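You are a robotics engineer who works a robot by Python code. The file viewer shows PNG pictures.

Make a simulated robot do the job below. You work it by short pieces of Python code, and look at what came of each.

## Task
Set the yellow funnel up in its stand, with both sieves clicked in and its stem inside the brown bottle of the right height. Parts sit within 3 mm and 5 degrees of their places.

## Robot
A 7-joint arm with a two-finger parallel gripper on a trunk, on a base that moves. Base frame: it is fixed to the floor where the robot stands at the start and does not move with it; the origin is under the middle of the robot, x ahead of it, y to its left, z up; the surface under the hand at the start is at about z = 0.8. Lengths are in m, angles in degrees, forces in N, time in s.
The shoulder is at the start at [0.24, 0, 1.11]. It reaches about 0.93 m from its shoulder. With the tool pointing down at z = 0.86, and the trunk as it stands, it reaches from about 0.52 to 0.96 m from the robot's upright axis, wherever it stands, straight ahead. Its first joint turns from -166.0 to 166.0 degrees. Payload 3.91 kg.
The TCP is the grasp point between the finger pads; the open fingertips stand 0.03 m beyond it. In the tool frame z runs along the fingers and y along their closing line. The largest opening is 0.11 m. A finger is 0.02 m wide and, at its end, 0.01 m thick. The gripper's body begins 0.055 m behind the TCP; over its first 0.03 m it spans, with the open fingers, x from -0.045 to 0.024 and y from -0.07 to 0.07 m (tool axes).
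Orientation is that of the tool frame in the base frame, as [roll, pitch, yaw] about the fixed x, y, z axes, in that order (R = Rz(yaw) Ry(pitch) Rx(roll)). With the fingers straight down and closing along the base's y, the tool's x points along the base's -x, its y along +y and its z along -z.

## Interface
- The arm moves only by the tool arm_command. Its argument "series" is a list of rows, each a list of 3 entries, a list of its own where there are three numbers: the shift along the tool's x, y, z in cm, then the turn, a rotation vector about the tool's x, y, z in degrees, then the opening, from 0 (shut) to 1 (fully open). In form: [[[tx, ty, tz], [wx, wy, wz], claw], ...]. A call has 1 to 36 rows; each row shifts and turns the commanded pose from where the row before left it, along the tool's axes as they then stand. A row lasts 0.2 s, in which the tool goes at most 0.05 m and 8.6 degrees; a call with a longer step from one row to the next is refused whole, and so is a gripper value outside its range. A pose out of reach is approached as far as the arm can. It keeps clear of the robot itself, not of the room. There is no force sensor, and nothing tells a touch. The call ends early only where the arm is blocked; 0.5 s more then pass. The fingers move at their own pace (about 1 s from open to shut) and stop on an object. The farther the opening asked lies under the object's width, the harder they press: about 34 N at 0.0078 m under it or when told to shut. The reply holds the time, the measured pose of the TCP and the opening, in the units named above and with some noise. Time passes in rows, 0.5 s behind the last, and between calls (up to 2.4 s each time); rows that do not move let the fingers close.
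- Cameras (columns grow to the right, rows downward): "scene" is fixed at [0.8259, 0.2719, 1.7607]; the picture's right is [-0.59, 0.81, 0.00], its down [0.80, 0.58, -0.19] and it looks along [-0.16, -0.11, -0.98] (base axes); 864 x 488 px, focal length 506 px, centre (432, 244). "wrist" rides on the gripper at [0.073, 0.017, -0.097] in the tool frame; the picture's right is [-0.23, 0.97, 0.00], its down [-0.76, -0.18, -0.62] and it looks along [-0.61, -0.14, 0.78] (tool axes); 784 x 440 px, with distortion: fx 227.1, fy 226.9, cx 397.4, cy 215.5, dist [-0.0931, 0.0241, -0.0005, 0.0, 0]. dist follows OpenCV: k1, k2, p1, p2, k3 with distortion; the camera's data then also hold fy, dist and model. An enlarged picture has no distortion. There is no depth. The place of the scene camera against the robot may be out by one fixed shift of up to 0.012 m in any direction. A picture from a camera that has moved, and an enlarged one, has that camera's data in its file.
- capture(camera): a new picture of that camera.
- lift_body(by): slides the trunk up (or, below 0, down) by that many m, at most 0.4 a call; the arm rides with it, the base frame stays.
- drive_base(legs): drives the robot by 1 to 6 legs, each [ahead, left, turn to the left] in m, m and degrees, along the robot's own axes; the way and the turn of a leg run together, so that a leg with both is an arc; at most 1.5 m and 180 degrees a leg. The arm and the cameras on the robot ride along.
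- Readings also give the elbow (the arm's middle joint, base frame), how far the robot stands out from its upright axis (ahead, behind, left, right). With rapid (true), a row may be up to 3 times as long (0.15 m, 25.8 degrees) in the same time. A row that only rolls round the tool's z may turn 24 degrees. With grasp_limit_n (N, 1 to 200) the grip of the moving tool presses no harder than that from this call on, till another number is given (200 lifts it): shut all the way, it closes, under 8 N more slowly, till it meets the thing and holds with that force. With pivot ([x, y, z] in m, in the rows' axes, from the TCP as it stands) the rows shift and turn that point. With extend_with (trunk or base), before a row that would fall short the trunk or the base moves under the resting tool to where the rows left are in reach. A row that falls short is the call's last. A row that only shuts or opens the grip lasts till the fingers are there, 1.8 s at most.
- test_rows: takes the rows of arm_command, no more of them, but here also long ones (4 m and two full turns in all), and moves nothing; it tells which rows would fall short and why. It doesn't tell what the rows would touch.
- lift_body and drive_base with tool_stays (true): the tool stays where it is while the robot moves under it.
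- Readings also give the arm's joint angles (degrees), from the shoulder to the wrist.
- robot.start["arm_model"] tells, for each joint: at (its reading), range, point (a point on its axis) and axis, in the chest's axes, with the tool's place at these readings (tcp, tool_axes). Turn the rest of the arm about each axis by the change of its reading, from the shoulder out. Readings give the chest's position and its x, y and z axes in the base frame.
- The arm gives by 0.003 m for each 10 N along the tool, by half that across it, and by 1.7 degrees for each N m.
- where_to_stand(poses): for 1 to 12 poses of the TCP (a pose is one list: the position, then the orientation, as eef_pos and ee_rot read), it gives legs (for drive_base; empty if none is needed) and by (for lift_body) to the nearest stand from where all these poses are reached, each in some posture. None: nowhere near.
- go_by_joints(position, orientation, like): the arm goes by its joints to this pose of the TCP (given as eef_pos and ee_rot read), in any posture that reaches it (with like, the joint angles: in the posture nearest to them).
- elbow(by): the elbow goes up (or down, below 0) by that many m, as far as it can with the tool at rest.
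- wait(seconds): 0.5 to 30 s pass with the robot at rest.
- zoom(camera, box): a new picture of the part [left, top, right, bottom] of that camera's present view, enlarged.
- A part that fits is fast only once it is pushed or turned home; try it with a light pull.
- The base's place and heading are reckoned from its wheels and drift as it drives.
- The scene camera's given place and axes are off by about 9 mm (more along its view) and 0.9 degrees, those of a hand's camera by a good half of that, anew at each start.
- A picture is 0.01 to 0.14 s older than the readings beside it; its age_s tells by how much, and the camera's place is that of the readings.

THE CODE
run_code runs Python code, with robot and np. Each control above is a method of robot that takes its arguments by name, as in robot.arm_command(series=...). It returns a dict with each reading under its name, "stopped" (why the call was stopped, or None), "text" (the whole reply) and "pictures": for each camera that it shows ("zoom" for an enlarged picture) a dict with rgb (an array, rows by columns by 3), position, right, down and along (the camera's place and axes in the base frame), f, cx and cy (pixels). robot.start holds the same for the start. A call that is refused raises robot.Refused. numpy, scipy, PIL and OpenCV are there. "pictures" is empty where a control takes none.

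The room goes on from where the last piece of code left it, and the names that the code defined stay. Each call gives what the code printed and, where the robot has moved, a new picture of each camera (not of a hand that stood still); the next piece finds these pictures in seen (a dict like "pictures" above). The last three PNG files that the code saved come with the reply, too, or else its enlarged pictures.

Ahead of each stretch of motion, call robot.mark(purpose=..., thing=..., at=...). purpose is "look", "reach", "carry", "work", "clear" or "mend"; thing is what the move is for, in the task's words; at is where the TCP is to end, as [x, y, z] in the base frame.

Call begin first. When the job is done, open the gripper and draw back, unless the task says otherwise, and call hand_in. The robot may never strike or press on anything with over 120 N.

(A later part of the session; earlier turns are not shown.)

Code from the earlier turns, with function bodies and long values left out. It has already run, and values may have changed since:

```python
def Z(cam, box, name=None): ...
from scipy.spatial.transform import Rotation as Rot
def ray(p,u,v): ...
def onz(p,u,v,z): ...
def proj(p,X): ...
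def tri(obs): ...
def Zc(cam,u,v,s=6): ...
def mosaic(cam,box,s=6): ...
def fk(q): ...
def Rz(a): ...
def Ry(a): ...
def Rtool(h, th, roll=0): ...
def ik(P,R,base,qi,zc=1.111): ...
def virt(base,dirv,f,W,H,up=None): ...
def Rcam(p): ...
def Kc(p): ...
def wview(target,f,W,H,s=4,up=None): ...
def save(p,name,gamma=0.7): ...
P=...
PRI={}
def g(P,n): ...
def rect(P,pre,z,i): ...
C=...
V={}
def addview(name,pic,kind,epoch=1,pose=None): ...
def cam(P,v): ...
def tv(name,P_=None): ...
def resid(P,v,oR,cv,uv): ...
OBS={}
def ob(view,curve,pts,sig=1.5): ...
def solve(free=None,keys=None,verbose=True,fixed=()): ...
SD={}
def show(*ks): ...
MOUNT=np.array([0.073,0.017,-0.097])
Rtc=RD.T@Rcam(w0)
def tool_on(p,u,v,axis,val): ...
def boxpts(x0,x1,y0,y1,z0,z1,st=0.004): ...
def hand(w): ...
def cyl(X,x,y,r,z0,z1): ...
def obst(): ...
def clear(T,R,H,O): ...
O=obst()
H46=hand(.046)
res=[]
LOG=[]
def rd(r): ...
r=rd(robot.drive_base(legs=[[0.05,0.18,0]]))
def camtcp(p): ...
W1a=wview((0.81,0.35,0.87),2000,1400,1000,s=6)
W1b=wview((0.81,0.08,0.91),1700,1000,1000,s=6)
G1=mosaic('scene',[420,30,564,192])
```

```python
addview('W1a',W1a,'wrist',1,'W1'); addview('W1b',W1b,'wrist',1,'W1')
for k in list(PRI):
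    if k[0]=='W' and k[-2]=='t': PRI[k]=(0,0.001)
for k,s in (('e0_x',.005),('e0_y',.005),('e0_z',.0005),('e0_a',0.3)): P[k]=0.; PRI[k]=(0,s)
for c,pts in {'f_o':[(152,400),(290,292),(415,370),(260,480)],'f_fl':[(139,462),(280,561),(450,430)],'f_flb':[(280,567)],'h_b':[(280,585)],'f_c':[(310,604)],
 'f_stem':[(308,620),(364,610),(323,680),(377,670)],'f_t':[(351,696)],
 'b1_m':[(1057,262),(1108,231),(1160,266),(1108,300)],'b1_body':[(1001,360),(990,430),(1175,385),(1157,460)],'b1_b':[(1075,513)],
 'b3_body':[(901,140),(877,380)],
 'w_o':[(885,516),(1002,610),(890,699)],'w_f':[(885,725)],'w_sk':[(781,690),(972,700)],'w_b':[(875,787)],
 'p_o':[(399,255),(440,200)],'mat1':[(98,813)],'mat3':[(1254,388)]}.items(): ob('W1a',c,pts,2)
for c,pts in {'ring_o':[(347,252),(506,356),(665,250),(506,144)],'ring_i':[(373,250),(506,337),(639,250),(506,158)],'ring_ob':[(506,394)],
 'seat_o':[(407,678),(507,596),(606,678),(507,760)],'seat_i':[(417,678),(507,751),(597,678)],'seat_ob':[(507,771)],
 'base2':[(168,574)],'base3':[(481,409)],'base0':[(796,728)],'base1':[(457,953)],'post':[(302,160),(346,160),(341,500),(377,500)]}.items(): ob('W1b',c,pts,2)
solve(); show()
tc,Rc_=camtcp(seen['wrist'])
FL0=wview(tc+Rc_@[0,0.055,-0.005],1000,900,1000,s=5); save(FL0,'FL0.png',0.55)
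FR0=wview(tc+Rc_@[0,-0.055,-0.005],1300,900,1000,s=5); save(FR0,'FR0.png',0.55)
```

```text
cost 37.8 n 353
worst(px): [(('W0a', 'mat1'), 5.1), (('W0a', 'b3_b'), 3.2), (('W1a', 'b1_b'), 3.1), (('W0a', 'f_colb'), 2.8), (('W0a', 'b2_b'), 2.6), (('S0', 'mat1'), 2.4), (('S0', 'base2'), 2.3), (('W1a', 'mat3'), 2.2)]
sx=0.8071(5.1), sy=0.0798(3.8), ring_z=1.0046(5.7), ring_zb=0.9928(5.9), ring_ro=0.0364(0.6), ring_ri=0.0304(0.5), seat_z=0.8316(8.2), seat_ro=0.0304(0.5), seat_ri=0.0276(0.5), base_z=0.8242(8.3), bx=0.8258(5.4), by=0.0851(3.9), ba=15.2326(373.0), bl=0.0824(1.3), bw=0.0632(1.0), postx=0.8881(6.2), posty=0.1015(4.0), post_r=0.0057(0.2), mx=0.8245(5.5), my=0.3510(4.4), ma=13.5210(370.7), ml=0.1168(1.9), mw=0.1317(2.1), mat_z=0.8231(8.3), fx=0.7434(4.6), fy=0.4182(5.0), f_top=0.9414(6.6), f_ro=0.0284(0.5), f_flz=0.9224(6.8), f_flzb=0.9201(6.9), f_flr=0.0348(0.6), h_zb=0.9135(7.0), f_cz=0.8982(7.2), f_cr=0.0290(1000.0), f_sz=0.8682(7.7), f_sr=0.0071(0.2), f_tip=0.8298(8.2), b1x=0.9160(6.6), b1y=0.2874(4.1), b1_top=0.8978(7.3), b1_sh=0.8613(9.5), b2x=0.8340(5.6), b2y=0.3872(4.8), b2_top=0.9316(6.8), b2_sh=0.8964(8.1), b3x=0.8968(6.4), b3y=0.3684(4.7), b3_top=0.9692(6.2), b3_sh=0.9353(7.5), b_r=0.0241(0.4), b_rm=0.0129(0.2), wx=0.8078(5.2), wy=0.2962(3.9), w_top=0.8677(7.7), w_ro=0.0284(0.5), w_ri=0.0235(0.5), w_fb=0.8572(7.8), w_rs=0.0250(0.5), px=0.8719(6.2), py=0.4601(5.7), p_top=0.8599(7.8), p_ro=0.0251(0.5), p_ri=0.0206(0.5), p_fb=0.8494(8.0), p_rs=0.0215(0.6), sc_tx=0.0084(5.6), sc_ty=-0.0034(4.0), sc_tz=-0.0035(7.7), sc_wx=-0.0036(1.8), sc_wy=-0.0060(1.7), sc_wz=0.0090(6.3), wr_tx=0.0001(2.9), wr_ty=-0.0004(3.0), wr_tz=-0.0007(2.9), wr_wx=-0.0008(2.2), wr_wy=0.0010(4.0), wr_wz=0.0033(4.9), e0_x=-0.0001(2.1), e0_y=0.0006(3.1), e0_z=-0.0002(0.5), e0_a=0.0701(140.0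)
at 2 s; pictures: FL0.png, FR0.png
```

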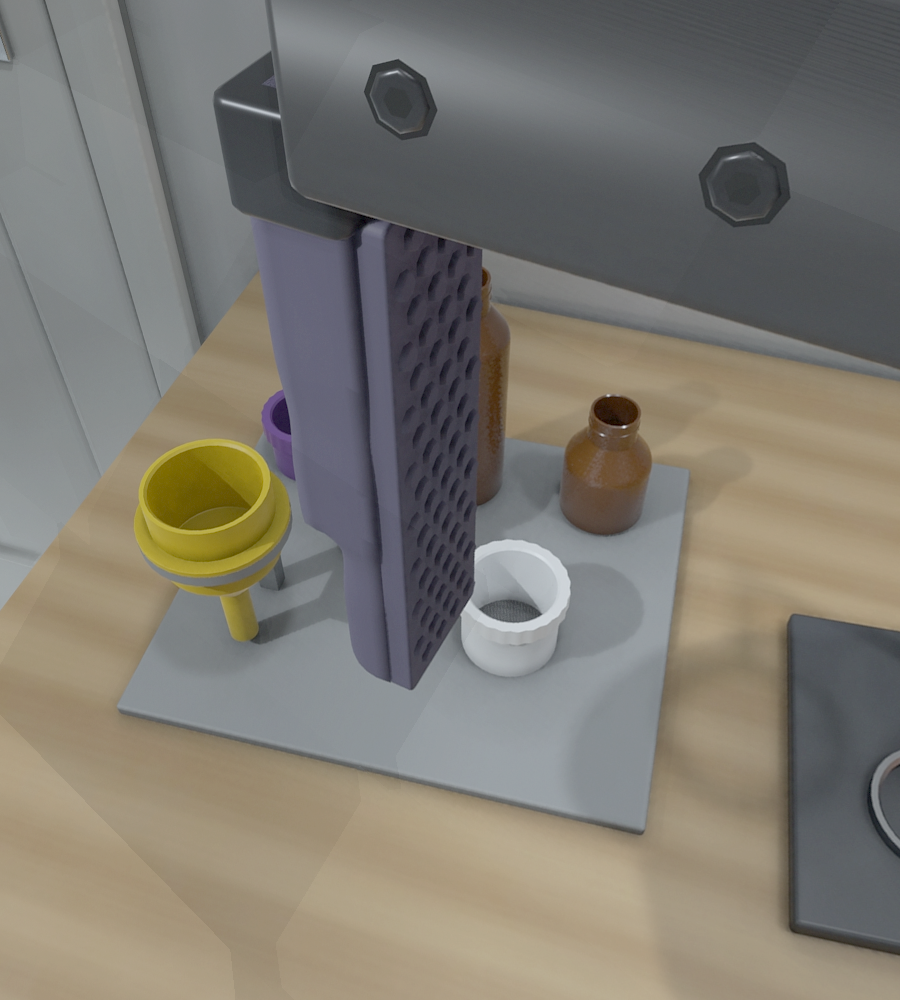

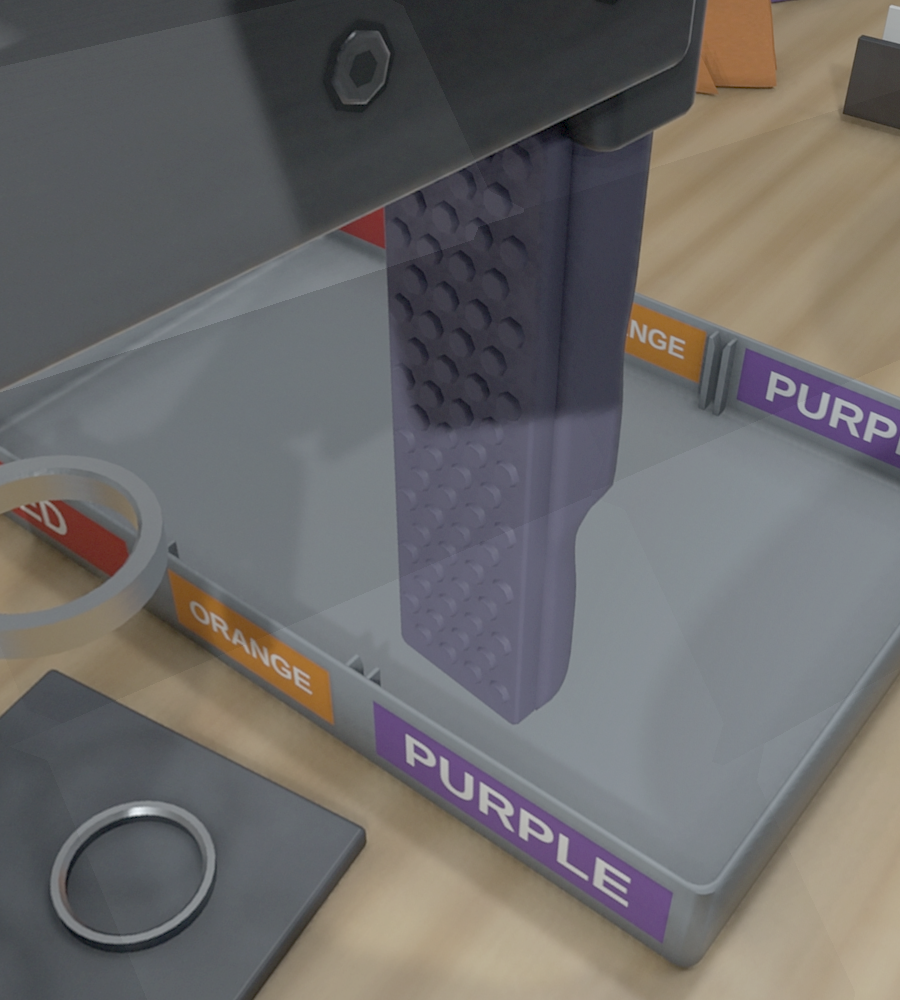

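```python
_cam0=cam
def cam(P,v):
    if v['kind']!='tool': return _cam0(P,v)
    Rv=Rtc@Rcam(v['cam']).T@Rcam(v)
    return MOUNT+Rtc@[P['wr_tx'],P['wr_ty'],P['wr_tz']], Rot.from_rotvec(Rtc@[P['wr_wx'],P['wr_wy'],P['wr_wz']]).as_matrix()@Rv
P.update(pad_a=.01,pad_z=.03,pad_d=0.,bd_x=.024,bd_z=-.056,scr_z=-.066,scr_y1=.042,scr_y2=.024)
PRI.update(pad_z=(.03,.002),pad_d=(0,.001),pad_a=(.01,.001),bd_x=(.024,.001))
def fingers(tag,w):
    for s,n in((1,'L'),(-1,'R')):
        for e,m in((1,'n'),(-1,'f')):
            C[f'tip{n}{m}{tag}']=('p',lambda P,s=s,e=e:np.array([e*P['pad_a'],s*(w/2+P['pad_d']),P['pad_z']]))
            C[f'edg{n}{m}{tag}']=('l',lambda P,s=s,e=e:(np.array([e*P['pad_a'],s*(w/2+P['pad_d']),P['pad_z']]),np.array([e*P['pad_a'],s*(w/2+P['pad_d']),-.05])))
fingers('0',.1099)
C['bdedge']=('l',lambda P:(np.array([P['bd_x'],-.05,P['bd_z']]),np.array([P['bd_x'],.05,P['bd_z']])))
C['scrL1']=('p',lambda P:np.array([P['bd_x'],P['scr_y1'],P['scr_z']])); C['scrL2']=('p',lambda P:np.array([P['bd_x'],P['scr_y2'],P['scr_z']])); C['scrR2']=('p',lambda P:np.array([P['bd_x'],-P['scr_y2'],P['scr_z']]))
addview('FL0',FL0,'tool'); addview('FR0',FR0,'tool')
for c,pts in {'tipLn0':[(411,690)],'tipLf0':[(472,597)],'edgLn0':[(387,235),(400,480)],'edgLf0':[(481,255),(474,520)],'bdedge':[(330,205),(899,367)],'scrL1':[(400,99)],'scrL2':[(744,184)]}.items(): ob('FL0',c,pts,2)
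for c,pts in {'tipRn0':[(516,726)],'tipRf0':[(402,638)],'edgRf0':[(385,215),(395,450)],'bdedge':[(0,390),(660,78)],'scrR2':[(362,69)]}.items(): ob('FR0',c,pts,2)
solve(); show()
print(Rtc@[P['wr_tx'],P['wr_ty'],P['wr_tz']])

from scipy.spatial.transform import Slerp
def meas(r): return np.array(r['eef_pos']),Rot.from_euler('xyz',r['ee_rot'],degrees=True).as_matrix()
CMD=dict(p=np.array([0.6022,0.168,1.1646]),R=Rot.from_euler('xyz',[180,0.05,180],degrees=True).as_matrix(),w=1.0)
def plan(wps,vmax=0.036,wmax=7.0,blend=0.03,nmin=2,start=None):
    """wps: list of (p,R,opening). Returns poses of one smooth move with rounded corners."""
    st=start or CMD
    ps=[st['p']]+[np.array(w[0],float) for w in wps]; Rs=[st['R']]+[w[1] if w[1] is not None else None for w in wps]; ws=[st['w']]+[w[2] for w in wps]
    for i in range(1,len(Rs)):
        if Rs[i] is None: Rs[i]=Rs[i-1]
        if ws[i] is None: ws[i]=ws[i-1]
    L=[max(np.linalg.norm(ps[i+1]-ps[i])/vmax,np.degrees(Rot.from_matrix(Rs[i].T@Rs[i+1]).magnitude())/wmax,1e-3) for i in range(len(wps))]
    s=np.r_[0,np.cumsum(L)]; sl=Slerp(s,Rot.from_matrix(np.array(Rs))); ps=np.array(ps)
    n=max(nmin,int(np.ceil(s[-1]+min(2.0,s[-1]))))
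    t=np.linspace(0,1,2001); ramp=min(0.5,2.0/n); v=np.minimum(1,np.minimum(t,1-t)/ramp); v=0.5-0.5*np.cos(np.pi*v); u=np.cumsum(v); u=(u-u[0])/(u[-1]-u[0])*s[-1]
    out=[]
    for k in range(1,n+1):
        sk=np.interp(k/n,t,u); h=min(blend/vmax,sk,s[-1]-sk); ss=np.clip(sk+np.linspace(-h,h,9),0,s[-1])
        p=np.array([np.interp(ss,s,ps[:,j]).mean() for j in range(3)])
        out.append((p,sl(ss).mean().as_matrix(),float(np.interp(sk,s,ws))))
    return out
def rows(poses,start=None):
    st=start or CMD; p,R=st['p'],st['R']; out=[]
    for q,Q,w in poses:
        out.append([[round(float(x),4) for x in R.T@(q-p)*100],[round(float(x),4) for x in Rot.from_matrix(R.T@Q).as_rotvec(degrees=True)],round(float(np.clip(w,0,1)),4)]); p,R=q,Q
    return out
def go(poses,**kw):
    r=robot.arm_command(series=rows(poses),**kw)
    CMD.update(p=poses[-1][0].copy(),R=poses[-1][1].copy(),w=poses[-1][2]); rd(r)
    p,R=meas(r); print(' rows',len(poses),'cmd',CMD['p'],'meas-cmd mm',(p-CMD['p'])*1000,'deg',Rot.from_matrix(R@CMD['R'].T).as_rotvec(degrees=True).round(2))
    if 'wrist' in r['pictures']: print(' by cam mm',(camtcp(r['pictures']['wrist'])[0]-CMD['p'])*1000)
    LOG[-1]['cmd']=dict(CMD)
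    return r
Rb=Rtool(50,68); Gb=np.array([P['b2x'],P['b2y'],P['mat_z']+.102]); Tb=Gb-Rb[:,2]*.014
pre=Tb-Rb[:,2]*0.075+[0,0,0.02]
ps=plan([(pre,Rb,0.4),(Tb,Rb,0.4)])
print(len(ps),pre,Tb); print(robot.test_rows(series=rows(ps))['text'])
```

```text
cost 47.1 n 389
worst(px): [(('W0a', 'mat1'), 5.2), (('FL0', 'tipLf0'), 3.7), (('W0a', 'b3_b'), 3.3), (('W1a', 'b1_b'), 3.3), (('FR0', 'bdedge'), 2.9), (('W0a', 'f_colb'), 2.8), (('W0a', 'b2_b'), 2.5), (('S0', 'mat1'), 2.4)]
sx=0.8087(4.7), sy=0.0790(2.1), ring_z=1.0007(5.1), ring_zb=0.9889(5.2), ring_ro=0.0366(0.6), ring_ri=0.0305(0.5), seat_z=0.8272(7.6), seat_ro=0.0305(0.5), seat_ri=0.0277(0.5), base_z=0.8197(7.8), bx=0.8275(5.0), by=0.0843(2.0), ba=15.2106(195.5), bl=0.0827(1.3), bw=0.0634(1.0), postx=0.8899(5.9), posty=0.1007(1.9), post_r=0.0057(0.2), mx=0.8263(5.0), my=0.3509(3.0), ma=13.5012(194.6), ml=0.1172(1.9), mw=0.1321(2.1), mat_z=0.8185(7.8), fx=0.7449(3.9), fy=0.4184(4.0), f_top=0.9371(6.0), f_ro=0.0285(0.5), f_flz=0.9181(6.3), f_flzb=0.9157(6.3), f_flr=0.0349(0.6), h_zb=0.9092(6.4), f_cz=0.8938(6.6), f_cr=0.0290(1000.0), f_sz=0.8637(7.1), f_sr=0.0071(0.2), f_tip=0.8252(7.7), b1x=0.9180(6.4), b1y=0.2871(2.2), b1_top=0.8935(6.7), b1_sh=0.8568(9.1), b2x=0.8358(5.2), b2y=0.3873(3.5), b2_top=0.9274(6.2), b2_sh=0.8920(7.5), b3x=0.8988(6.1), b3y=0.3684(3.3), b3_top=0.9651(5.6), b3_sh=0.9311(7.0), b_r=0.0242(0.4), b_rm=0.0130(0.2), wx=0.8095(4.8), wy=0.2960(2.3), w_top=0.8632(7.1), w_ro=0.0285(0.5), w_ri=0.0235(0.5), w_fb=0.8527(7.3), w_rs=0.0251(0.5), px=0.8738(5.8), py=0.4604(4.6), p_top=0.8554(7.3), p_ro=0.0251(0.5), p_ri=0.0207(0.5), p_fb=0.8448(7.4), p_rs=0.0215(0.6), sc_tx=0.0100(5.3), sc_ty=-0.0035(2.4), sc_tz=-0.0052(7.8), sc_wx=-0.0038(1.8), sc_wy=-0.0060(1.7), sc_wz=0.0086(3.2), wr_tx=0.0001(0.3), wr_ty=-0.0019(1.2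), wr_tz=0.0022(2.3), wr_wx=-0.0016(2.0), wr_wy=-0.0002(2.1), wr_wz=0.0029(1.5), e0_x=-0.0004(1.9), e0_y=0.0000(3.1), e0_z=-0.0002(0.5), e0_a=0.0682(139.7), pad_a=0.0097(0.2), pad_z=0.0285(1.9), pad_d=0.0011(0.9), bd_x=0.0239(0.6), bd_z=-0.0576(2.0), scr_z=-0.0661(2.0), scr_y1=0.0459(0.9), scr_y2=0.0252(0.5)
[0.0001 0.0001 0.0029]
17 [0.7828 0.3241 0.9739] [0.8275 0.3774 0.9258]
every row is in reach
at 2 s; pictures: scene, wrist
```

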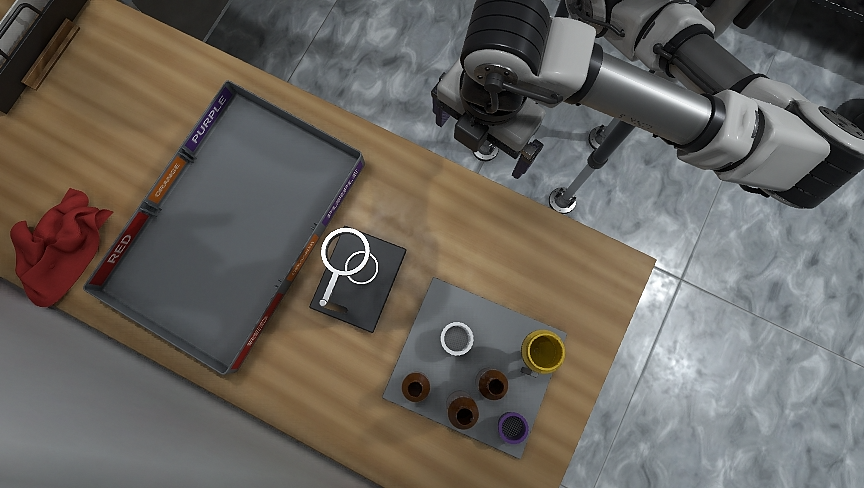

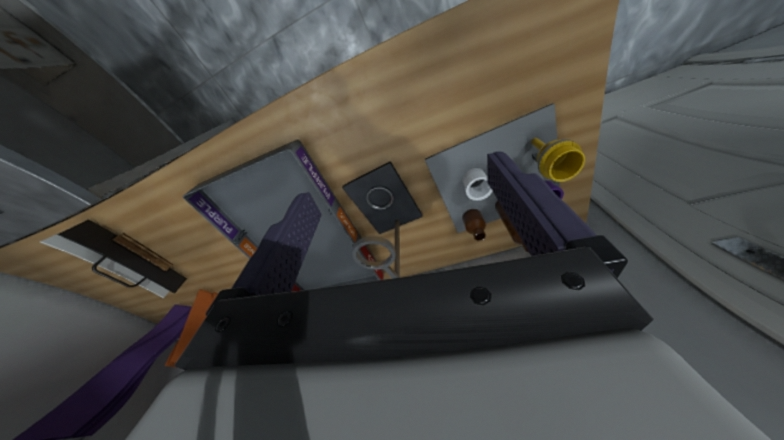

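```python
pre=Tb-Rb[:,2]*0.10+[0,0,0.018]
ps=plan([(pre,Rb,0.38)])
print(min(clear(p,R,hand(w*.11),obst()) for p,R,w in ps))
robot.mark(purpose='reach',thing='brown bottle of the right height',at=[round(float(x),3) for x in Tb])
r=go(ps)
```

```text
(np.float64(0.052181088931071894), ('fing', 'funnel'))
stopped: None | t 6.1 pos [0.768, 0.306, 0.9809] rot [179.8, 68.0, -130.3] w 0.042 q [-57.9, 108.1, 108.3, 131.2, 144.0, 104.7, 54.3] base [0.0426, 0.1808, 0.1] chest [0.1881, 0.1785, 1.1088]
 rows 14 cmd [0.7679 0.3063 0.9812] meas-cmd mm [ 0.1409 -0.3266 -0.3263] deg [ 0.05  0.06 -0.11]
at 6 s; pictures: scene, wrist
```

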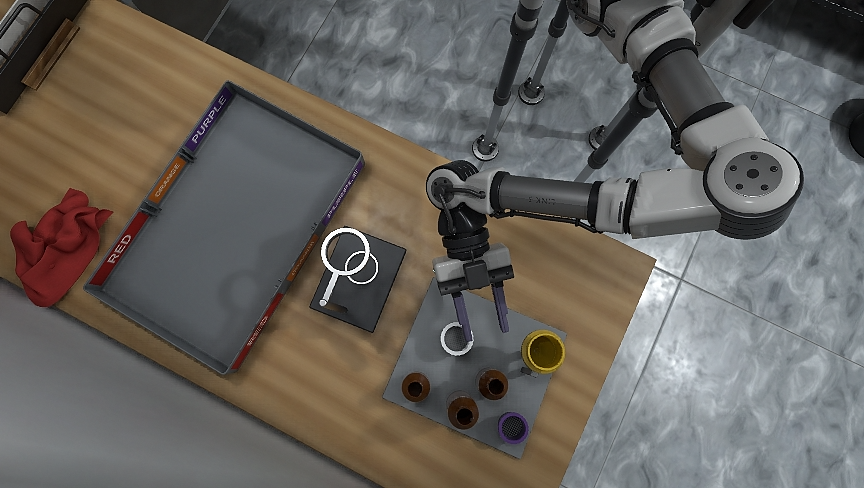

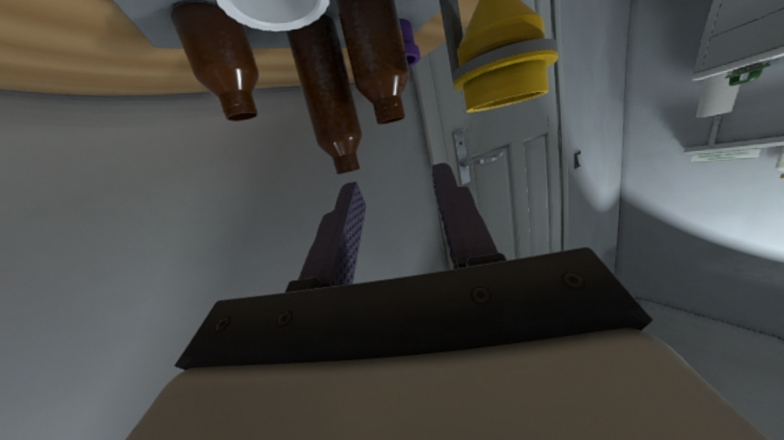

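```python
pw=robot.capture(camera='wrist')['pictures']['wrist']
tc,Rc_=camtcp(pw); print(tc-CMD['p'], Rot.from_matrix(Rc_@CMD['R'].T).as_rotvec(degrees=True), tc-meas(r)[0])
W2a=wview((0.835,0.37,0.90),1500,1700,1000,s=4); save(W2a,'W2a.png',0.6)
F2=wview(tc+Rc_@[0,0.0,-0.005],1100,1000,900,s=4); save(F2,'F2.png',0.5)
G2=mosaic('scene',[420,230,564,374]); save(G2,'G2.png',0.6)
```

```text
[ 0.0006 -0.0001  0.0003] [ 0.0013  0.1185 -0.1151] [0.0004 0.0002 0.0007]
at 6 s; pictures: W2a.png, F2.png, G2.png
```

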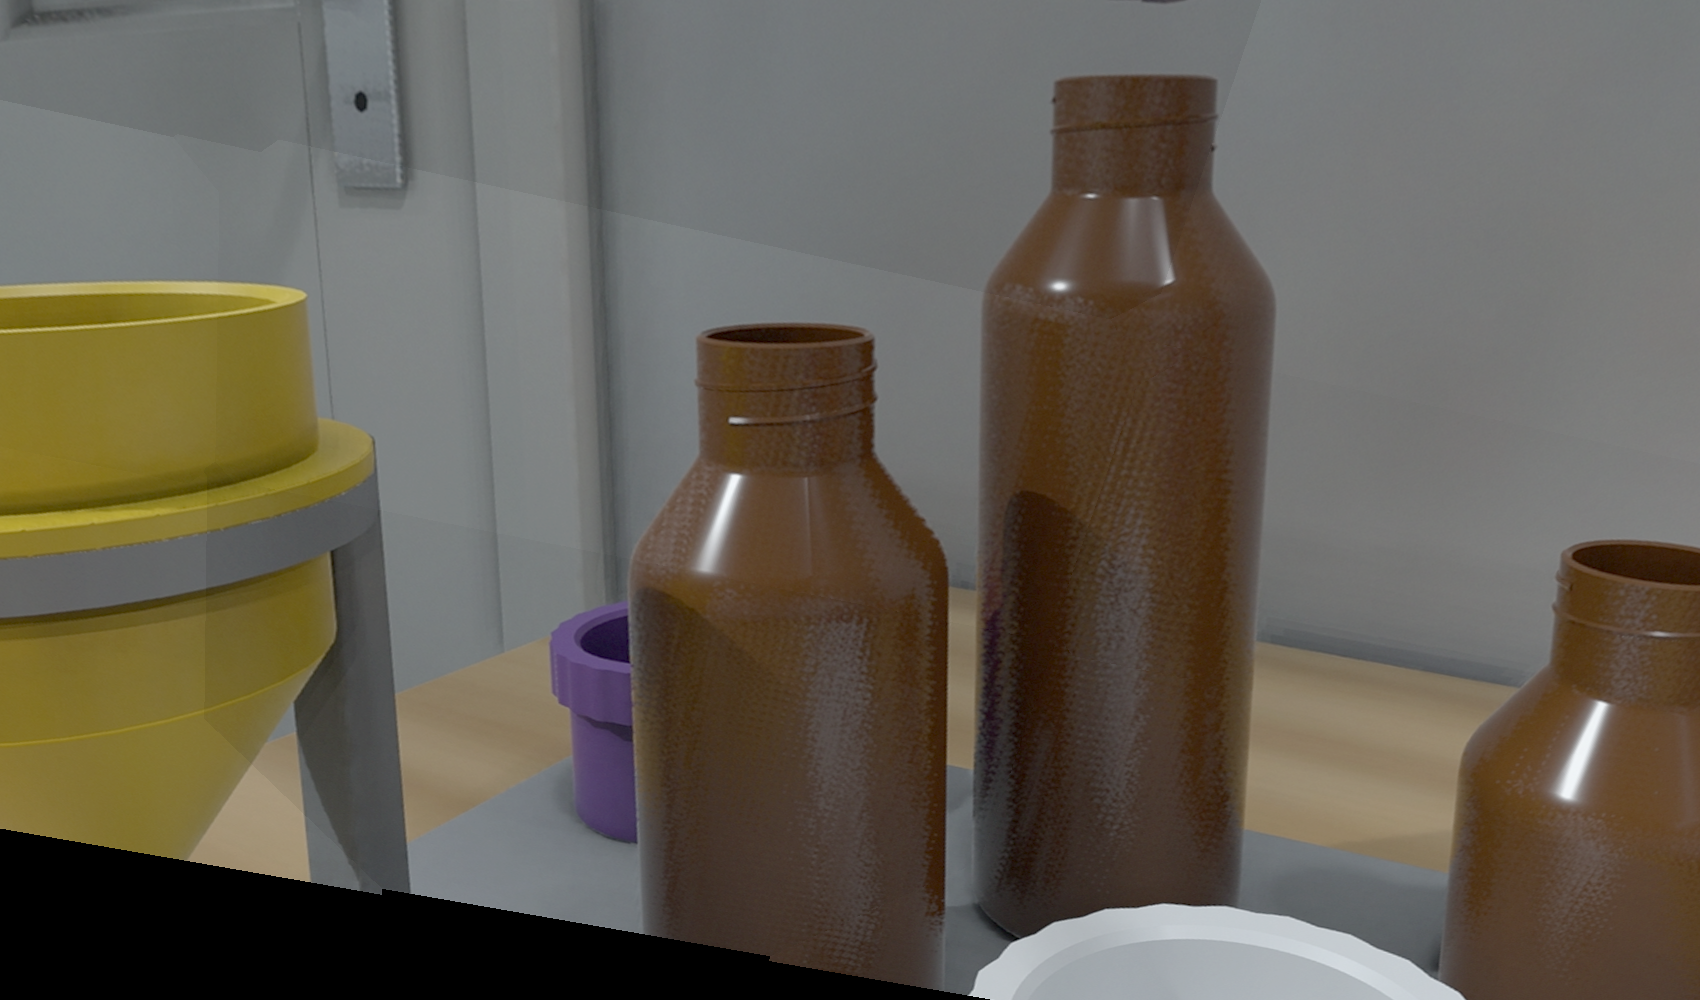

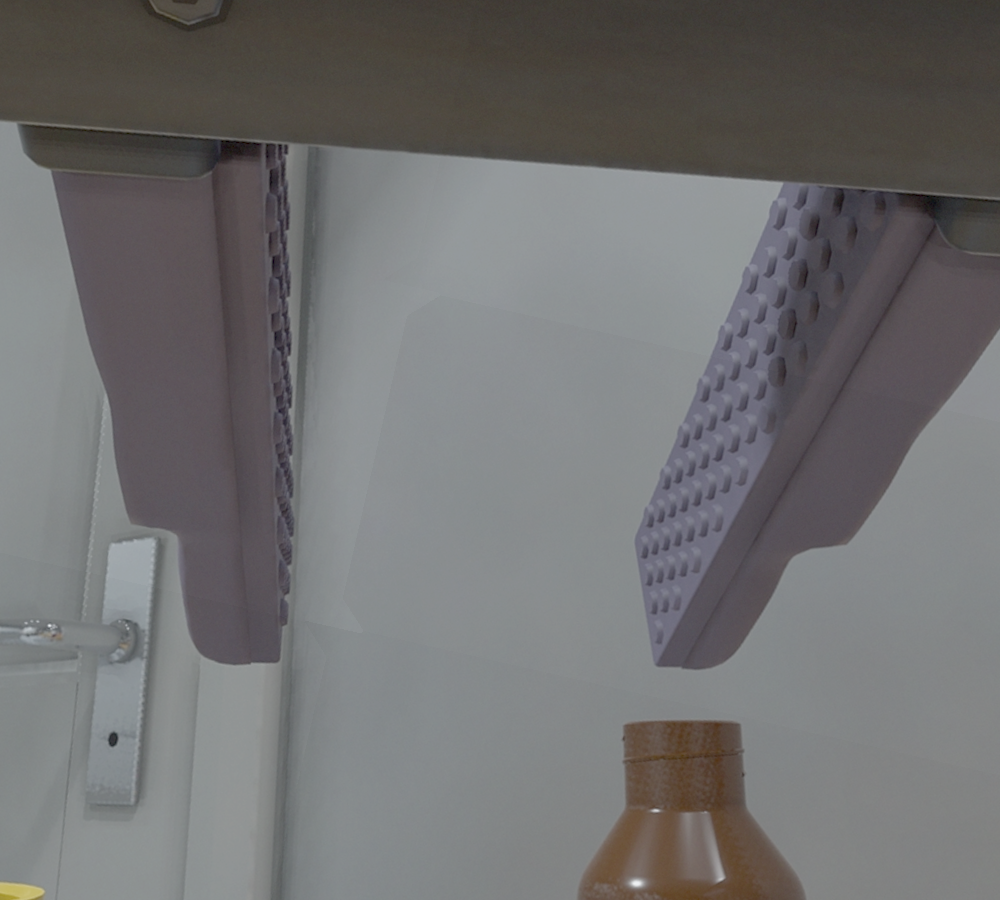

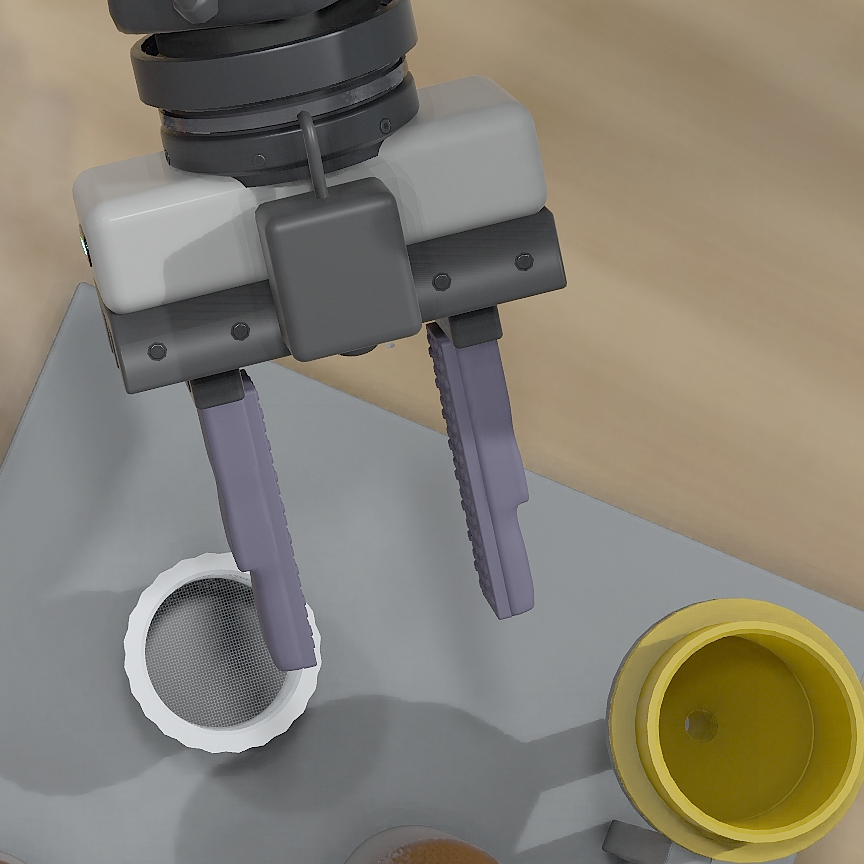

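```python
POSE={}
def regpose(name,pic,r,usecmd=True,sig=0.0006):
    c=pic['cam'] if 'cam' in pic else pic
    POSE[name]=c; tc,_=camtcp(c); e=meas(r)[0]
    m=(tc*0.5+e+(CMD['p'] if usecmd else e))/2.5
    for i,a in enumerate('xyz'):
        P[f'{name}_t{a}']=m[i]-tc[i]; PRI[f'{name}_t{a}']=(m[i]-tc[i],sig); P[f'{name}_w{a}']=0.; PRI[f'{name}_w{a}']=(0,np.radians(0.1))
def toolpose(P,n):
    c=POSE[n]; R=Rot.from_rotvec([P[n+'_wx'],P[n+'_wy'],P[n+'_wz']]).as_matrix()@Rcam(c)@Rtc.T
    return np.array(c['position'])+[P[n+'_tx'],P[n+'_ty'],P[n+'_tz']]-R@MOUNT,R
def inworld(n,cn):
    cv=C[cn]
    def T(P,X):
        p,R=toolpose(P,n); return p+R@X
    if cv[0]=='p': C[cn+'@'+n]=('p',lambda P:T(P,cv[1](P)))
    else: C[cn+'@'+n]=('l',lambda P:tuple(T(P,X) for X in cv[1](P)))
    return cn+'@'+n
regpose('W2',W2a,r)
addview('W2a',W2a,'wrist',1,'W2'); addview('F2',F2,'tool'); addview('G2',G2,'scene'); addview('F2w',F2,'wrist',1,'W2')
P.update(b_rn=.0127,b2_n=.911,b3_n=.949,b1_n=.877)
for b in('b1','b2','b3'):
    C[b+'_neck']=('s',b+'x',b+'y','b_rn'); C[b+'_nb']=('c',b+'x',b+'y',b+'_n','b_rn')
for c,pts in {'f_o':[(150,281),(307,297),(100,326),(200,317)],'f_col':[(311,350),(317,420)],'f_fl':[(372,440),(100,524),(250,499)],'f_flb':[(100,549),(250,521)],'h_b':[(100,608),(250,581)],'f_colb':[(100,506),(250,478)],
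 'b2_m':[(698,337),(786,322),(873,335),(786,347)],'b2_neck':[(699,420),(700,445),(873,425),(873,445)],'b2_body':[(631,600),(948,600),(642,900),(944,900)],'b2_nb':[(786,472)],
 'b3_m':[(1136,74)],'b3_neck':[(1054,150),(1052,185),(1213,165),(1217,90),(1055,88)],'b3_body':[(982,330),(1274,330),(974,850),(1242,870)],'b3_b':[(1000,929)],'b3_nb':[(1133,194)],
 'b1_m':[(1561,556),(1640,540),(1660,586)],'b1_neck':[(1553,645)],'b1_body':[(1459,800),(1442,960)],
 'w_o':[(1180,904),(1050,925),(1330,922)],'w_i':[(1200,925)],
 'p_o':[(551,637),(620,603),(620,671)],'p_sk':[(572,730),(575,800)],'p_b':[(628,841)],'p_f':[(625,725)]}.items(): ob('W2a',c,pts,3)
fingers('2',.042)
for c,pts in {'tipLn2':[(279,662)],'tipRn2':[(654,666)],'tipRf2':[(635,541)],'edgRf2':[(784,185),(710,365)],'edgLn2':[(264,150),(272,400)],'bdedge':[(5,121),(500,160),(995,196)]}.items(): ob('F2',c,pts,2)
for k,sy in (('scrB1',1),('scrB4',-1)): C[k]=('p',lambda P,sy=sy:np.array([-P['bd_x'],sy*P['scr_y1'],P['scr_z']]))
for k,sy in (('scrB2',1),('scrB3',-1)): C[k]=('p',lambda P,sy=sy:np.array([-P['bd_x'],sy*P['scr_y2'],P['scr_z']]))
for c,pts in {'tipLf2':[(499,619)],'tipRf2':[(317,666)],'scrB1':[(524,261)],'scrB2':[(442,282)],'scrB3':[(240,331)],'scrB4':[(157,351)]}.items(): ob('G2',inworld('W2',c),pts,1.5)
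solve(); show()
print(Rtc@[P['wr_tx'],P['wr_ty'],P['wr_tz']],[(k,round(P[k],4)) for k in P if k[0]=='W'])
```

```text
Traceback (most recent call last):
  File "code21", line 35, in <module>
    solve(); show()
    ~~~~~^^
  File "code11", line 79, in solve
    s=least_squares(f,x0,x_scale=sc_,loss='soft_l1',f_scale=2.0)
  File "code11", line 75, in f
    r=[resid(Q,V[k[0]],cs[k[0]],C[k[1]],OBS[k][0])*V[k[0]]['f']/OBS[k][1] for k in keys]
       ~~~~~^^^^^^^^^^^^^^^^^^^^^^^^^^^^^^^^^^^^^^
  File "code11", line 62, in resid
    return (np.abs(n@w)/nn-r)/(np.linalg.norm(wp)/nn)
                               ~~~~~~~~~~~~~~^^^^
<run_path>.BrokenOff: this piece has run for an hour
at 6 s; pictures: none, as the robot has not moved
```

```python
import time
class Track(dict):
    def __getitem__(s,k): s.used.add(k); return dict.__getitem__(s,k)
def solve(free=None,keys=None,verbose=True,fixed=(),iters=15,tmax=40):
    t0=time.time(); keys=keys or list(OBS.keys())
    def one(Q,k,cs):
        if k[0] not in cs: cs[k[0]]=cam(Q,V[k[0]])
        return resid(Q,V[k[0]],cs[k[0]],C[k[1]],OBS[k][0])*V[k[0]]['f']/OBS[k][1]
    dep={}; sl={}; n=0
    for k in keys:
        T=Track(P); T.used=set(); m=len(one(T,k,{})); sl[k]=slice(n,n+m); n+=m
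        for u in T.used: dep.setdefault(u,[]).append(k)
    names=[k for k in (free or P.keys()) if k not in fixed and k in dep]
    mu=np.array([PRI[k][0] if k in PRI else P[k] for k in names]); sg=np.array([PRI[k][1] if k in PRI else (30. if k in('ba','ma') else 0.1) for k in names])
    def allr(Q):
        cs={}; return np.concatenate([one(Q,k,cs) for k in keys])
    def cost(r,x): return np.sum(4*(np.sqrt(1+r*r/4)-1))+0.5*np.sum(((x-mu)/sg)**2)
    x=np.array([P[k] for k in names]); Q=dict(P); r=allr(Q); c=cost(r,x); lam=1e-6
    for it in range(iters):
        J=np.zeros((n,len(names)))
        for j,u in enumerate(names):
            Q[u]=x[j]+1e-6; cs={}
            for k in dep[u]: J[sl[k],j]=(one(Q,k,cs)-r[sl[k]])/1e-6
            Q[u]=x[j]
        w=1/np.sqrt(1+r*r/4); A=J.T@(J*w[:,None])+np.diag(1/sg**2); b=J.T@(w*r)+(x-mu)/sg**2
        ok=False
        for _ in range(8):
            xn=x-np.linalg.solve(A+lam*np.diag(np.diag(A)),b); Qn=dict(P); Qn.update(zip(names,xn)); rn=allr(Qn); cn=cost(rn,xn)
            if cn<c: ok=True; break
            lam*=10
        if not ok: break
        d=c-cn; x,Q,r,c=xn,Qn,rn,cn; lam=max(lam/10,1e-9)
        if d<1e-2 or time.time()-t0>tmax: break
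    P.update(zip(names,map(float,x))); SD.update(zip(names,np.sqrt(np.diag(np.linalg.inv(A)))))
    if verbose:
        print('cost',round(c,1),'n',n,'iters',it+1,'time',round(time.time()-t0,1))
        print('worst(px):',[(k,round(float(np.sqrt(np.mean(r[sl[k]]**2))*OBS[k][1]),1)) for k in sorted(keys,key=lambda k:-np.mean(r[sl[k]]**2))[:10]])
_res0=resid
def resid(P,v,oR,cv,uv):
    # circles seen nearly edge-on: distance to the projected outline, signed by its outward normal
    if cv[0]=='c':
        o,R=oR; c=np.array([g(P,cv[1]),g(P,cv[2]),g(P,cv[3])]); r=g(P,cv[4])
        if abs(c[2]-o[2])/np.linalg.norm(c-o)<0.25:
            a=np.linspace(0,2*np.pi,181); X=(c+r*np.c_[np.cos(a),np.sin(a),0*a]-o)@R; x=X[:,:2]/X[:,2:]
            q=np.c_[(uv[:,0]-v['cx'])/v['f'],(uv[:,1]-v['cy'])/v['f']]
            A,B=x[:-1],x[1:]; D=B-A; t=np.clip(((q[:,None]-A)*D).sum(2)/(D*D).sum(1),0,1); E=q[:,None]-A-t[...,None]*D
            dist=np.linalg.norm(E,axis=2); i=dist.argmin(1); k=np.arange(len(q))
            return dist[k,i]*np.sign(D[i,0]*E[k,i,1]-D[i,1]*E[k,i,0])
    return _res0(P,v,oR,cv,uv)
held={k:OBS.pop(k) for k in [('W2a','b3_m'),('W2a','b3_nb'),('W2a','f_o'),('W2a','b2_m'),('W2a','b2_nb'),('W2a','b1_m')]}
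solve(); show()
OBS.update({k:v for k,v in held.items() if k[1] not in('b3_m','b3_nb')})
solve(); show()
print(Rtc@[P['wr_tx'],P['wr_ty'],P['wr_tz']],[(k,round(P[k],4)) for k in P if k[0]=='W'])
```

```text
cost 75.5 n 324 iters 5 time 1.8
worst(px): [(('W0a', 'mat1'), 5.4), (('F2', 'edgRf2'), 3.9), (('W0a', 'b3_b'), 3.8), (('FL0', 'tipLf0'), 3.8), (('G2', 'tipLf2@W2'), 2.6), (('W1a', 'b1_b'), 3.5), (('FR0', 'bdedge'), 3.3), (('S0', 'mat1'), 2.7), (('W0a', 'b2_b'), 2.7), (('FR0', 'tipRf0'), 2.4)]
sx=0.8142(0.9), sy=0.0749(0.9), ring_z=0.9936(1.0), ring_zb=0.9814(1.1), ring_ro=0.0377(0.2), ring_ri=0.0315(0.2), seat_z=0.8152(1.4), seat_ro=0.0315(0.2), seat_ri=0.0286(0.2), base_z=0.8075(1.4), bx=0.8336(1.0), by=0.0803(1.0), ba=15.1177(143.9), bl=0.0852(0.3), bw=0.0653(0.3), postx=0.8979(1.0), posty=0.0971(1.0), post_r=0.0059(0.2), mx=0.8329(0.9), my=0.3550(0.9), ma=13.4110(136.0), ml=0.1208(0.4), mw=0.1361(0.5), mat_z=0.8060(1.2), fx=0.7491(0.8), fy=0.4247(0.9), f_top=0.9281(0.9), f_ro=0.0293(0.2), f_flz=0.9087(0.9), f_flzb=0.9060(0.9), f_flr=0.0360(0.2), h_zb=0.8994(0.9), f_cz=0.8834(1.1), f_cr=0.0290(1000.0), f_sz=0.8525(1.2), f_sr=0.0074(0.2), f_tip=0.8128(1.2), b1x=0.9274(1.0), b1y=0.2891(0.9), b1_top=0.8832(1.2), b1_sh=0.8447(5.6), b2x=0.8427(0.9), b2y=0.3926(0.9), b2_top=0.9181(1.1), b2_sh=0.8813(3.7), b3x=0.9076(1.0), b3y=0.3730(0.9), b3_top=0.9570(1.0), b3_sh=0.9219(3.6), b_r=0.0250(0.1), b_rm=0.0134(0.1), wx=0.8155(0.8), wy=0.2984(0.8), w_top=0.8521(1.0), w_ro=0.0294(0.2), w_ri=0.0242(0.3), w_fb=0.8413(1.2), w_rs=0.0258(0.3), px=0.8820(1.0), py=0.4677(1.1), p_top=0.8442(1.2), p_ro=0.0259(0.3), p_ri=0.0213(0.3), p_fb=0.8331(1.3), p_rs=0.0224(0.4), sc_tx=0.0161(1.5), sc_ty=-0.0016(1.5), sc_tz=0.0111(2.1), sc_wx=-0.0042(1.6), sc_wy=-0.0067(1.6), sc_wz=0.0068(1.9), wr_tx=0.0001(0.2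), wr_ty=-0.0037(0.7), wr_tz=0.0011(0.8), wr_wx=-0.0035(1.6), wr_wy=0.0005(1.3), wr_wz=0.0037(1.0), e0_x=-0.0031(1.6), e0_y=-0.0056(2.0), e0_z=-0.0001(0.5), e0_a=0.0019(127.6), pad_a=0.0098(0.1), pad_z=0.0315(1.0), pad_d=0.0027(0.1), bd_x=0.0246(0.3), bd_z=-0.0565(0.9), scr_z=-0.0652(0.9), scr_y1=0.0469(0.2), scr_y2=0.0258(0.2), b_rn=0.0134(0.2), b2_n=0.9110(0.0), b3_n=0.9490(0.0), b1_n=0.8770(0.0)
cost 76.7 n 336 iters 3 time 1.2
worst(px): [(('W0a', 'mat1'), 5.4), (('F2', 'edgRf2'), 3.9), (('W0a', 'b3_b'), 3.9), (('W1a', 'b1_b'), 3.9), (('FL0', 'tipLf0'), 3.8), (('G2', 'tipLf2@W2'), 2.7), (('FR0', 'bdedge'), 3.3), (('W0a', 'b2_b'), 2.9), (('S0', 'mat1'), 2.7), (('FR0', 'tipRf0'), 2.4)]
sx=0.8142(0.9), sy=0.0749(0.9), ring_z=0.9937(1.0), ring_zb=0.9815(1.1), ring_ro=0.0377(0.2), ring_ri=0.0315(0.2), seat_z=0.8154(1.3), seat_ro=0.0314(0.2), seat_ri=0.0286(0.2), base_z=0.8076(1.4), bx=0.8336(1.0), by=0.0803(1.0), ba=15.1209(143.8), bl=0.0852(0.3), bw=0.0653(0.3), postx=0.8979(1.0), posty=0.0971(1.0), post_r=0.0059(0.2), mx=0.8329(0.9), my=0.3550(0.9), ma=13.4121(135.6), ml=0.1208(0.4), mw=0.1361(0.5), mat_z=0.8061(1.2), fx=0.7491(0.8), fy=0.4246(0.9), f_top=0.9282(0.9), f_ro=0.0294(0.2), f_flz=0.9087(0.9), f_flzb=0.9059(0.9), f_flr=0.0360(0.2), h_zb=0.8994(0.9), f_cz=0.8835(1.1), f_cr=0.0290(1000.0), f_sz=0.8525(1.2), f_sr=0.0074(0.2), f_tip=0.8129(1.2), b1x=0.9273(1.0), b1y=0.2890(0.9), b1_top=0.8837(1.0), b1_sh=0.8456(5.5), b2x=0.8427(0.9), b2y=0.3925(0.9), b2_top=0.9184(0.9), b2_sh=0.8817(3.6), b3x=0.9076(1.0), b3y=0.3729(0.9), b3_top=0.9571(1.0), b3_sh=0.9221(3.5), b_r=0.0250(0.1), b_rm=0.0134(0.1), wx=0.8155(0.8), wy=0.2984(0.8), w_top=0.8520(1.0), w_ro=0.0294(0.2), w_ri=0.0242(0.3), w_fb=0.8413(1.2), w_rs=0.0258(0.3), px=0.8820(1.0), py=0.4677(1.1), p_top=0.8443(1.2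), p_ro=0.0259(0.3), p_ri=0.0213(0.3), p_fb=0.8331(1.2), p_rs=0.0224(0.4), sc_tx=0.0162(1.4), sc_ty=-0.0015(1.5), sc_tz=0.0110(2.1), sc_wx=-0.0043(1.6), sc_wy=-0.0067(1.5), sc_wz=0.0068(1.9), wr_tx=0.0001(0.2), wr_ty=-0.0037(0.6), wr_tz=0.0011(0.8), wr_wx=-0.0035(1.6), wr_wy=0.0004(1.3), wr_wz=0.0037(1.0), e0_x=-0.0030(1.5), e0_y=-0.0057(2.0), e0_z=-0.0001(0.5), e0_a=0.0084(127.0), pad_a=0.0098(0.1), pad_z=0.0315(1.0), pad_d=0.0027(0.1), bd_x=0.0246(0.3), bd_z=-0.0566(0.9), scr_z=-0.0652(0.9), scr_y1=0.0469(0.2), scr_y2=0.0258(0.2), b_rn=0.0134(0.2), b2_n=0.8998(1.0), b3_n=0.9490(0.0), b1_n=0.8770(0.0)
[0.0021 0.0006 0.0032] [('W0_tx', -0.0001), ('W0_ty', -0.0002), ('W0_tz', -0.0004), ('W0_wx', 0.0002), ('W0_wy', 0.0016), ('W0_wz', 0.0003), ('W1_tx', -0.0012), ('W1_ty', -0.0009), ('W1_tz', 0.0016), ('W1_wx', 0.0006), ('W1_wy', 0.0002), ('W1_wz', -0.0014), ('W2_tx', -0.0), ('W2_wx', 0.0003), ('W2_ty', 0.0003), ('W2_wy', 0.0007), ('W2_tz', -0.0009), ('W2_wz', 0.0006)]
at 6 s; pictures: none, as the robot has not moved
```

```python
def hand(w):
    parts={}; f=[]
    for s in(1,-1):
        f+= [boxpts(-.010,.010,s*w/2,s*(w/2+.012),0.004,.0315),boxpts(-.011,.011,s*w/2,s*(w/2+.017),-.056,0.004)]
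    parts['fing']=np.vstack(f)
    parts['body']=np.vstack([boxpts(-.0246,.0246,-.057,.057,-.115,-.056,.006),boxpts(-.045,-.024,-.018,.018,-.10,-.055,.006)])
    parts['cam']=boxpts(.03,.095,-.01,.045,-.125,-.08,.007)
    parts['wrist']=boxpts(-.04,.04,-.04,.04,-.26,-.115,.015)
    return parts
O=obst(); H=hand(.042)
for th in (66,68,70):
  for h in (45,50,55,60):
    for dep in (.014,):
        R=Rtool(h,th); G=np.array([P['b2x'],P['b2y'],.9115]); T=G-R[:,2]*dep
        c1=min(clear(T-R[:,2]*s,R,H,O) for s in(0,.02,.04))
        c3=min(clear(T+[0,0,s],R,hand(.027),O) for s in(.02,.04))
        R2=Rtool(15,th); T2=np.array([P['sx'],P['sy'],.9115+P['base_z']-P['mat_z']+.016])-R2[:,2]*dep
        c2=min(clear(T2-[0,0,s],R2,H,{'ring':O['ring'],'mat':O['mat']}) for s in (0,.016))
        print(th,h,dep,*[(round(float(c[0])*1000,1),c[1]) for c in (c1,c3,c2)], [(k,round(float(clear(T,R,H,{k:O[k]})[0])*1000)) for k in ('funnel','w','hpost')])
```

```text
66 45 0.014 (4.3, ('fing', 'b3')) (12.1, ('fing', 'b3')) (7.2, ('body', 'ring')) [('funnel', 12), ('w', 27), ('hpost', 22)]
66 50 0.014 (5.0, ('fing', 'b3')) (13.0, ('fing', 'b3')) (7.2, ('body', 'ring')) [('funnel', 18), ('w', 20), ('hpost', 24)]
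66 55 0.014 (6.4, ('fing', 'b3')) (14.1, ('fing', 'b3')) (7.2, ('body', 'ring')) [('funnel', 21), ('w', 14), ('hpost', 26)]
66 60 0.014 (8.0, ('fing', 'b3')) (15.5, ('fing', 'b3')) (7.2, ('body', 'ring')) [('funnel', 23), ('w', 11), ('hpost', 28)]
68 45 0.014 (4.3, ('fing', 'b3')) (12.3, ('fing', 'b3')) (9.6, ('body', 'ring')) [('funnel', 10), ('w', 24), ('hpost', 22)]
68 50 0.014 (5.1, ('fing', 'b3')) (13.1, ('fing', 'b3')) (9.6, ('body', 'ring')) [('funnel', 17), ('w', 16), ('hpost', 24)]
68 55 0.014 (6.4, ('fing', 'b3')) (14.1, ('fing', 'b3')) (9.6, ('body', 'ring')) [('funnel', 21), ('w', 10), ('hpost', 26)]
68 60 0.014 (6.7, ('cam', 'w')) (15.5, ('fing', 'b3')) (9.6, ('body', 'ring')) [('funnel', 23), ('w', 7), ('hpost', 28)]
70 45 0.014 (4.4, ('fing', 'b3')) (12.3, ('fing', 'b3')) (12.0, ('body', 'ring')) [('funnel', 9), ('w', 22), ('hpost', 22)]
70 50 0.014 (5.1, ('fing', 'b3')) (13.0, ('fing', 'b3')) (12.0, ('body', 'ring')) [('funnel', 17), ('w', 14), ('hpost', 24)]
70 55 0.014 (6.4, ('fing', 'b3')) (14.1, ('fing', 'b3')) (12.0, ('body', 'ring')) [('funnel', 21), ('w', 7), ('hpost', 26)]
70 60 0.014 (2.3, ('cam', 'w')) (15.5, ('fing', 'b3')) (12.0, ('body', 'ring')) [('funnel', 23), ('w', 2), ('hpost', 28)]
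at 6 s; pictures: none, as the robot has not moved
```

```python
Rb=Rtool(53,68); Gb=np.array([P['b2x'],P['b2y'],.9115]); Tb=Gb-Rb[:,2]*.014
ps=plan([(Tb-Rb[:,2]*0.05,Rb,0.355),(Tb,Rb,0.355)],vmax=0.022,blend=0.02)
print(min(clear(p,R,hand(w*.11),obst()) for p,R,w in ps))
robot.mark(purpose='reach',thing='brown bottle of the right height',at=[round(float(x),3) for x in Tb])
r=go(ps)
pw=robot.capture(camera='wrist')['pictures']['wrist']; tc,Rc_=camtcp(pw); print(tc-CMD['p'])
W3=wview(Gb+[0,0,-0.01],1100,1300,1000,s=4); save(W3,'W3.png',0.55)
G3=mosaic('scene',[430,300,574,444]); save(G3,'G3.png',0.6)
```

```text
(np.float64(0.0072571495059689135), ('fing', 'b3'))
stopped: None | t 8.1 pos [0.8354, 0.3828, 0.9166] rot [179.6, 68.1, -127.7] w 0.0402 q [-55.9, 105.2, 119.5, 114.2, 150.0, 90.9, 54.0] base [0.0426, 0.1808, 0.1] chest [0.1874, 0.1782, 1.1077]
 rows 8 cmd [0.8349 0.3821 0.9167] meas-cmd mm [ 0.5284  0.6739 -0.1445] deg [ 0.17  0.06 -0.33]
[-0.0009  0.0002 -0.0012]
at 8 s; pictures: scene, wrist, W3.png, G3.png
```

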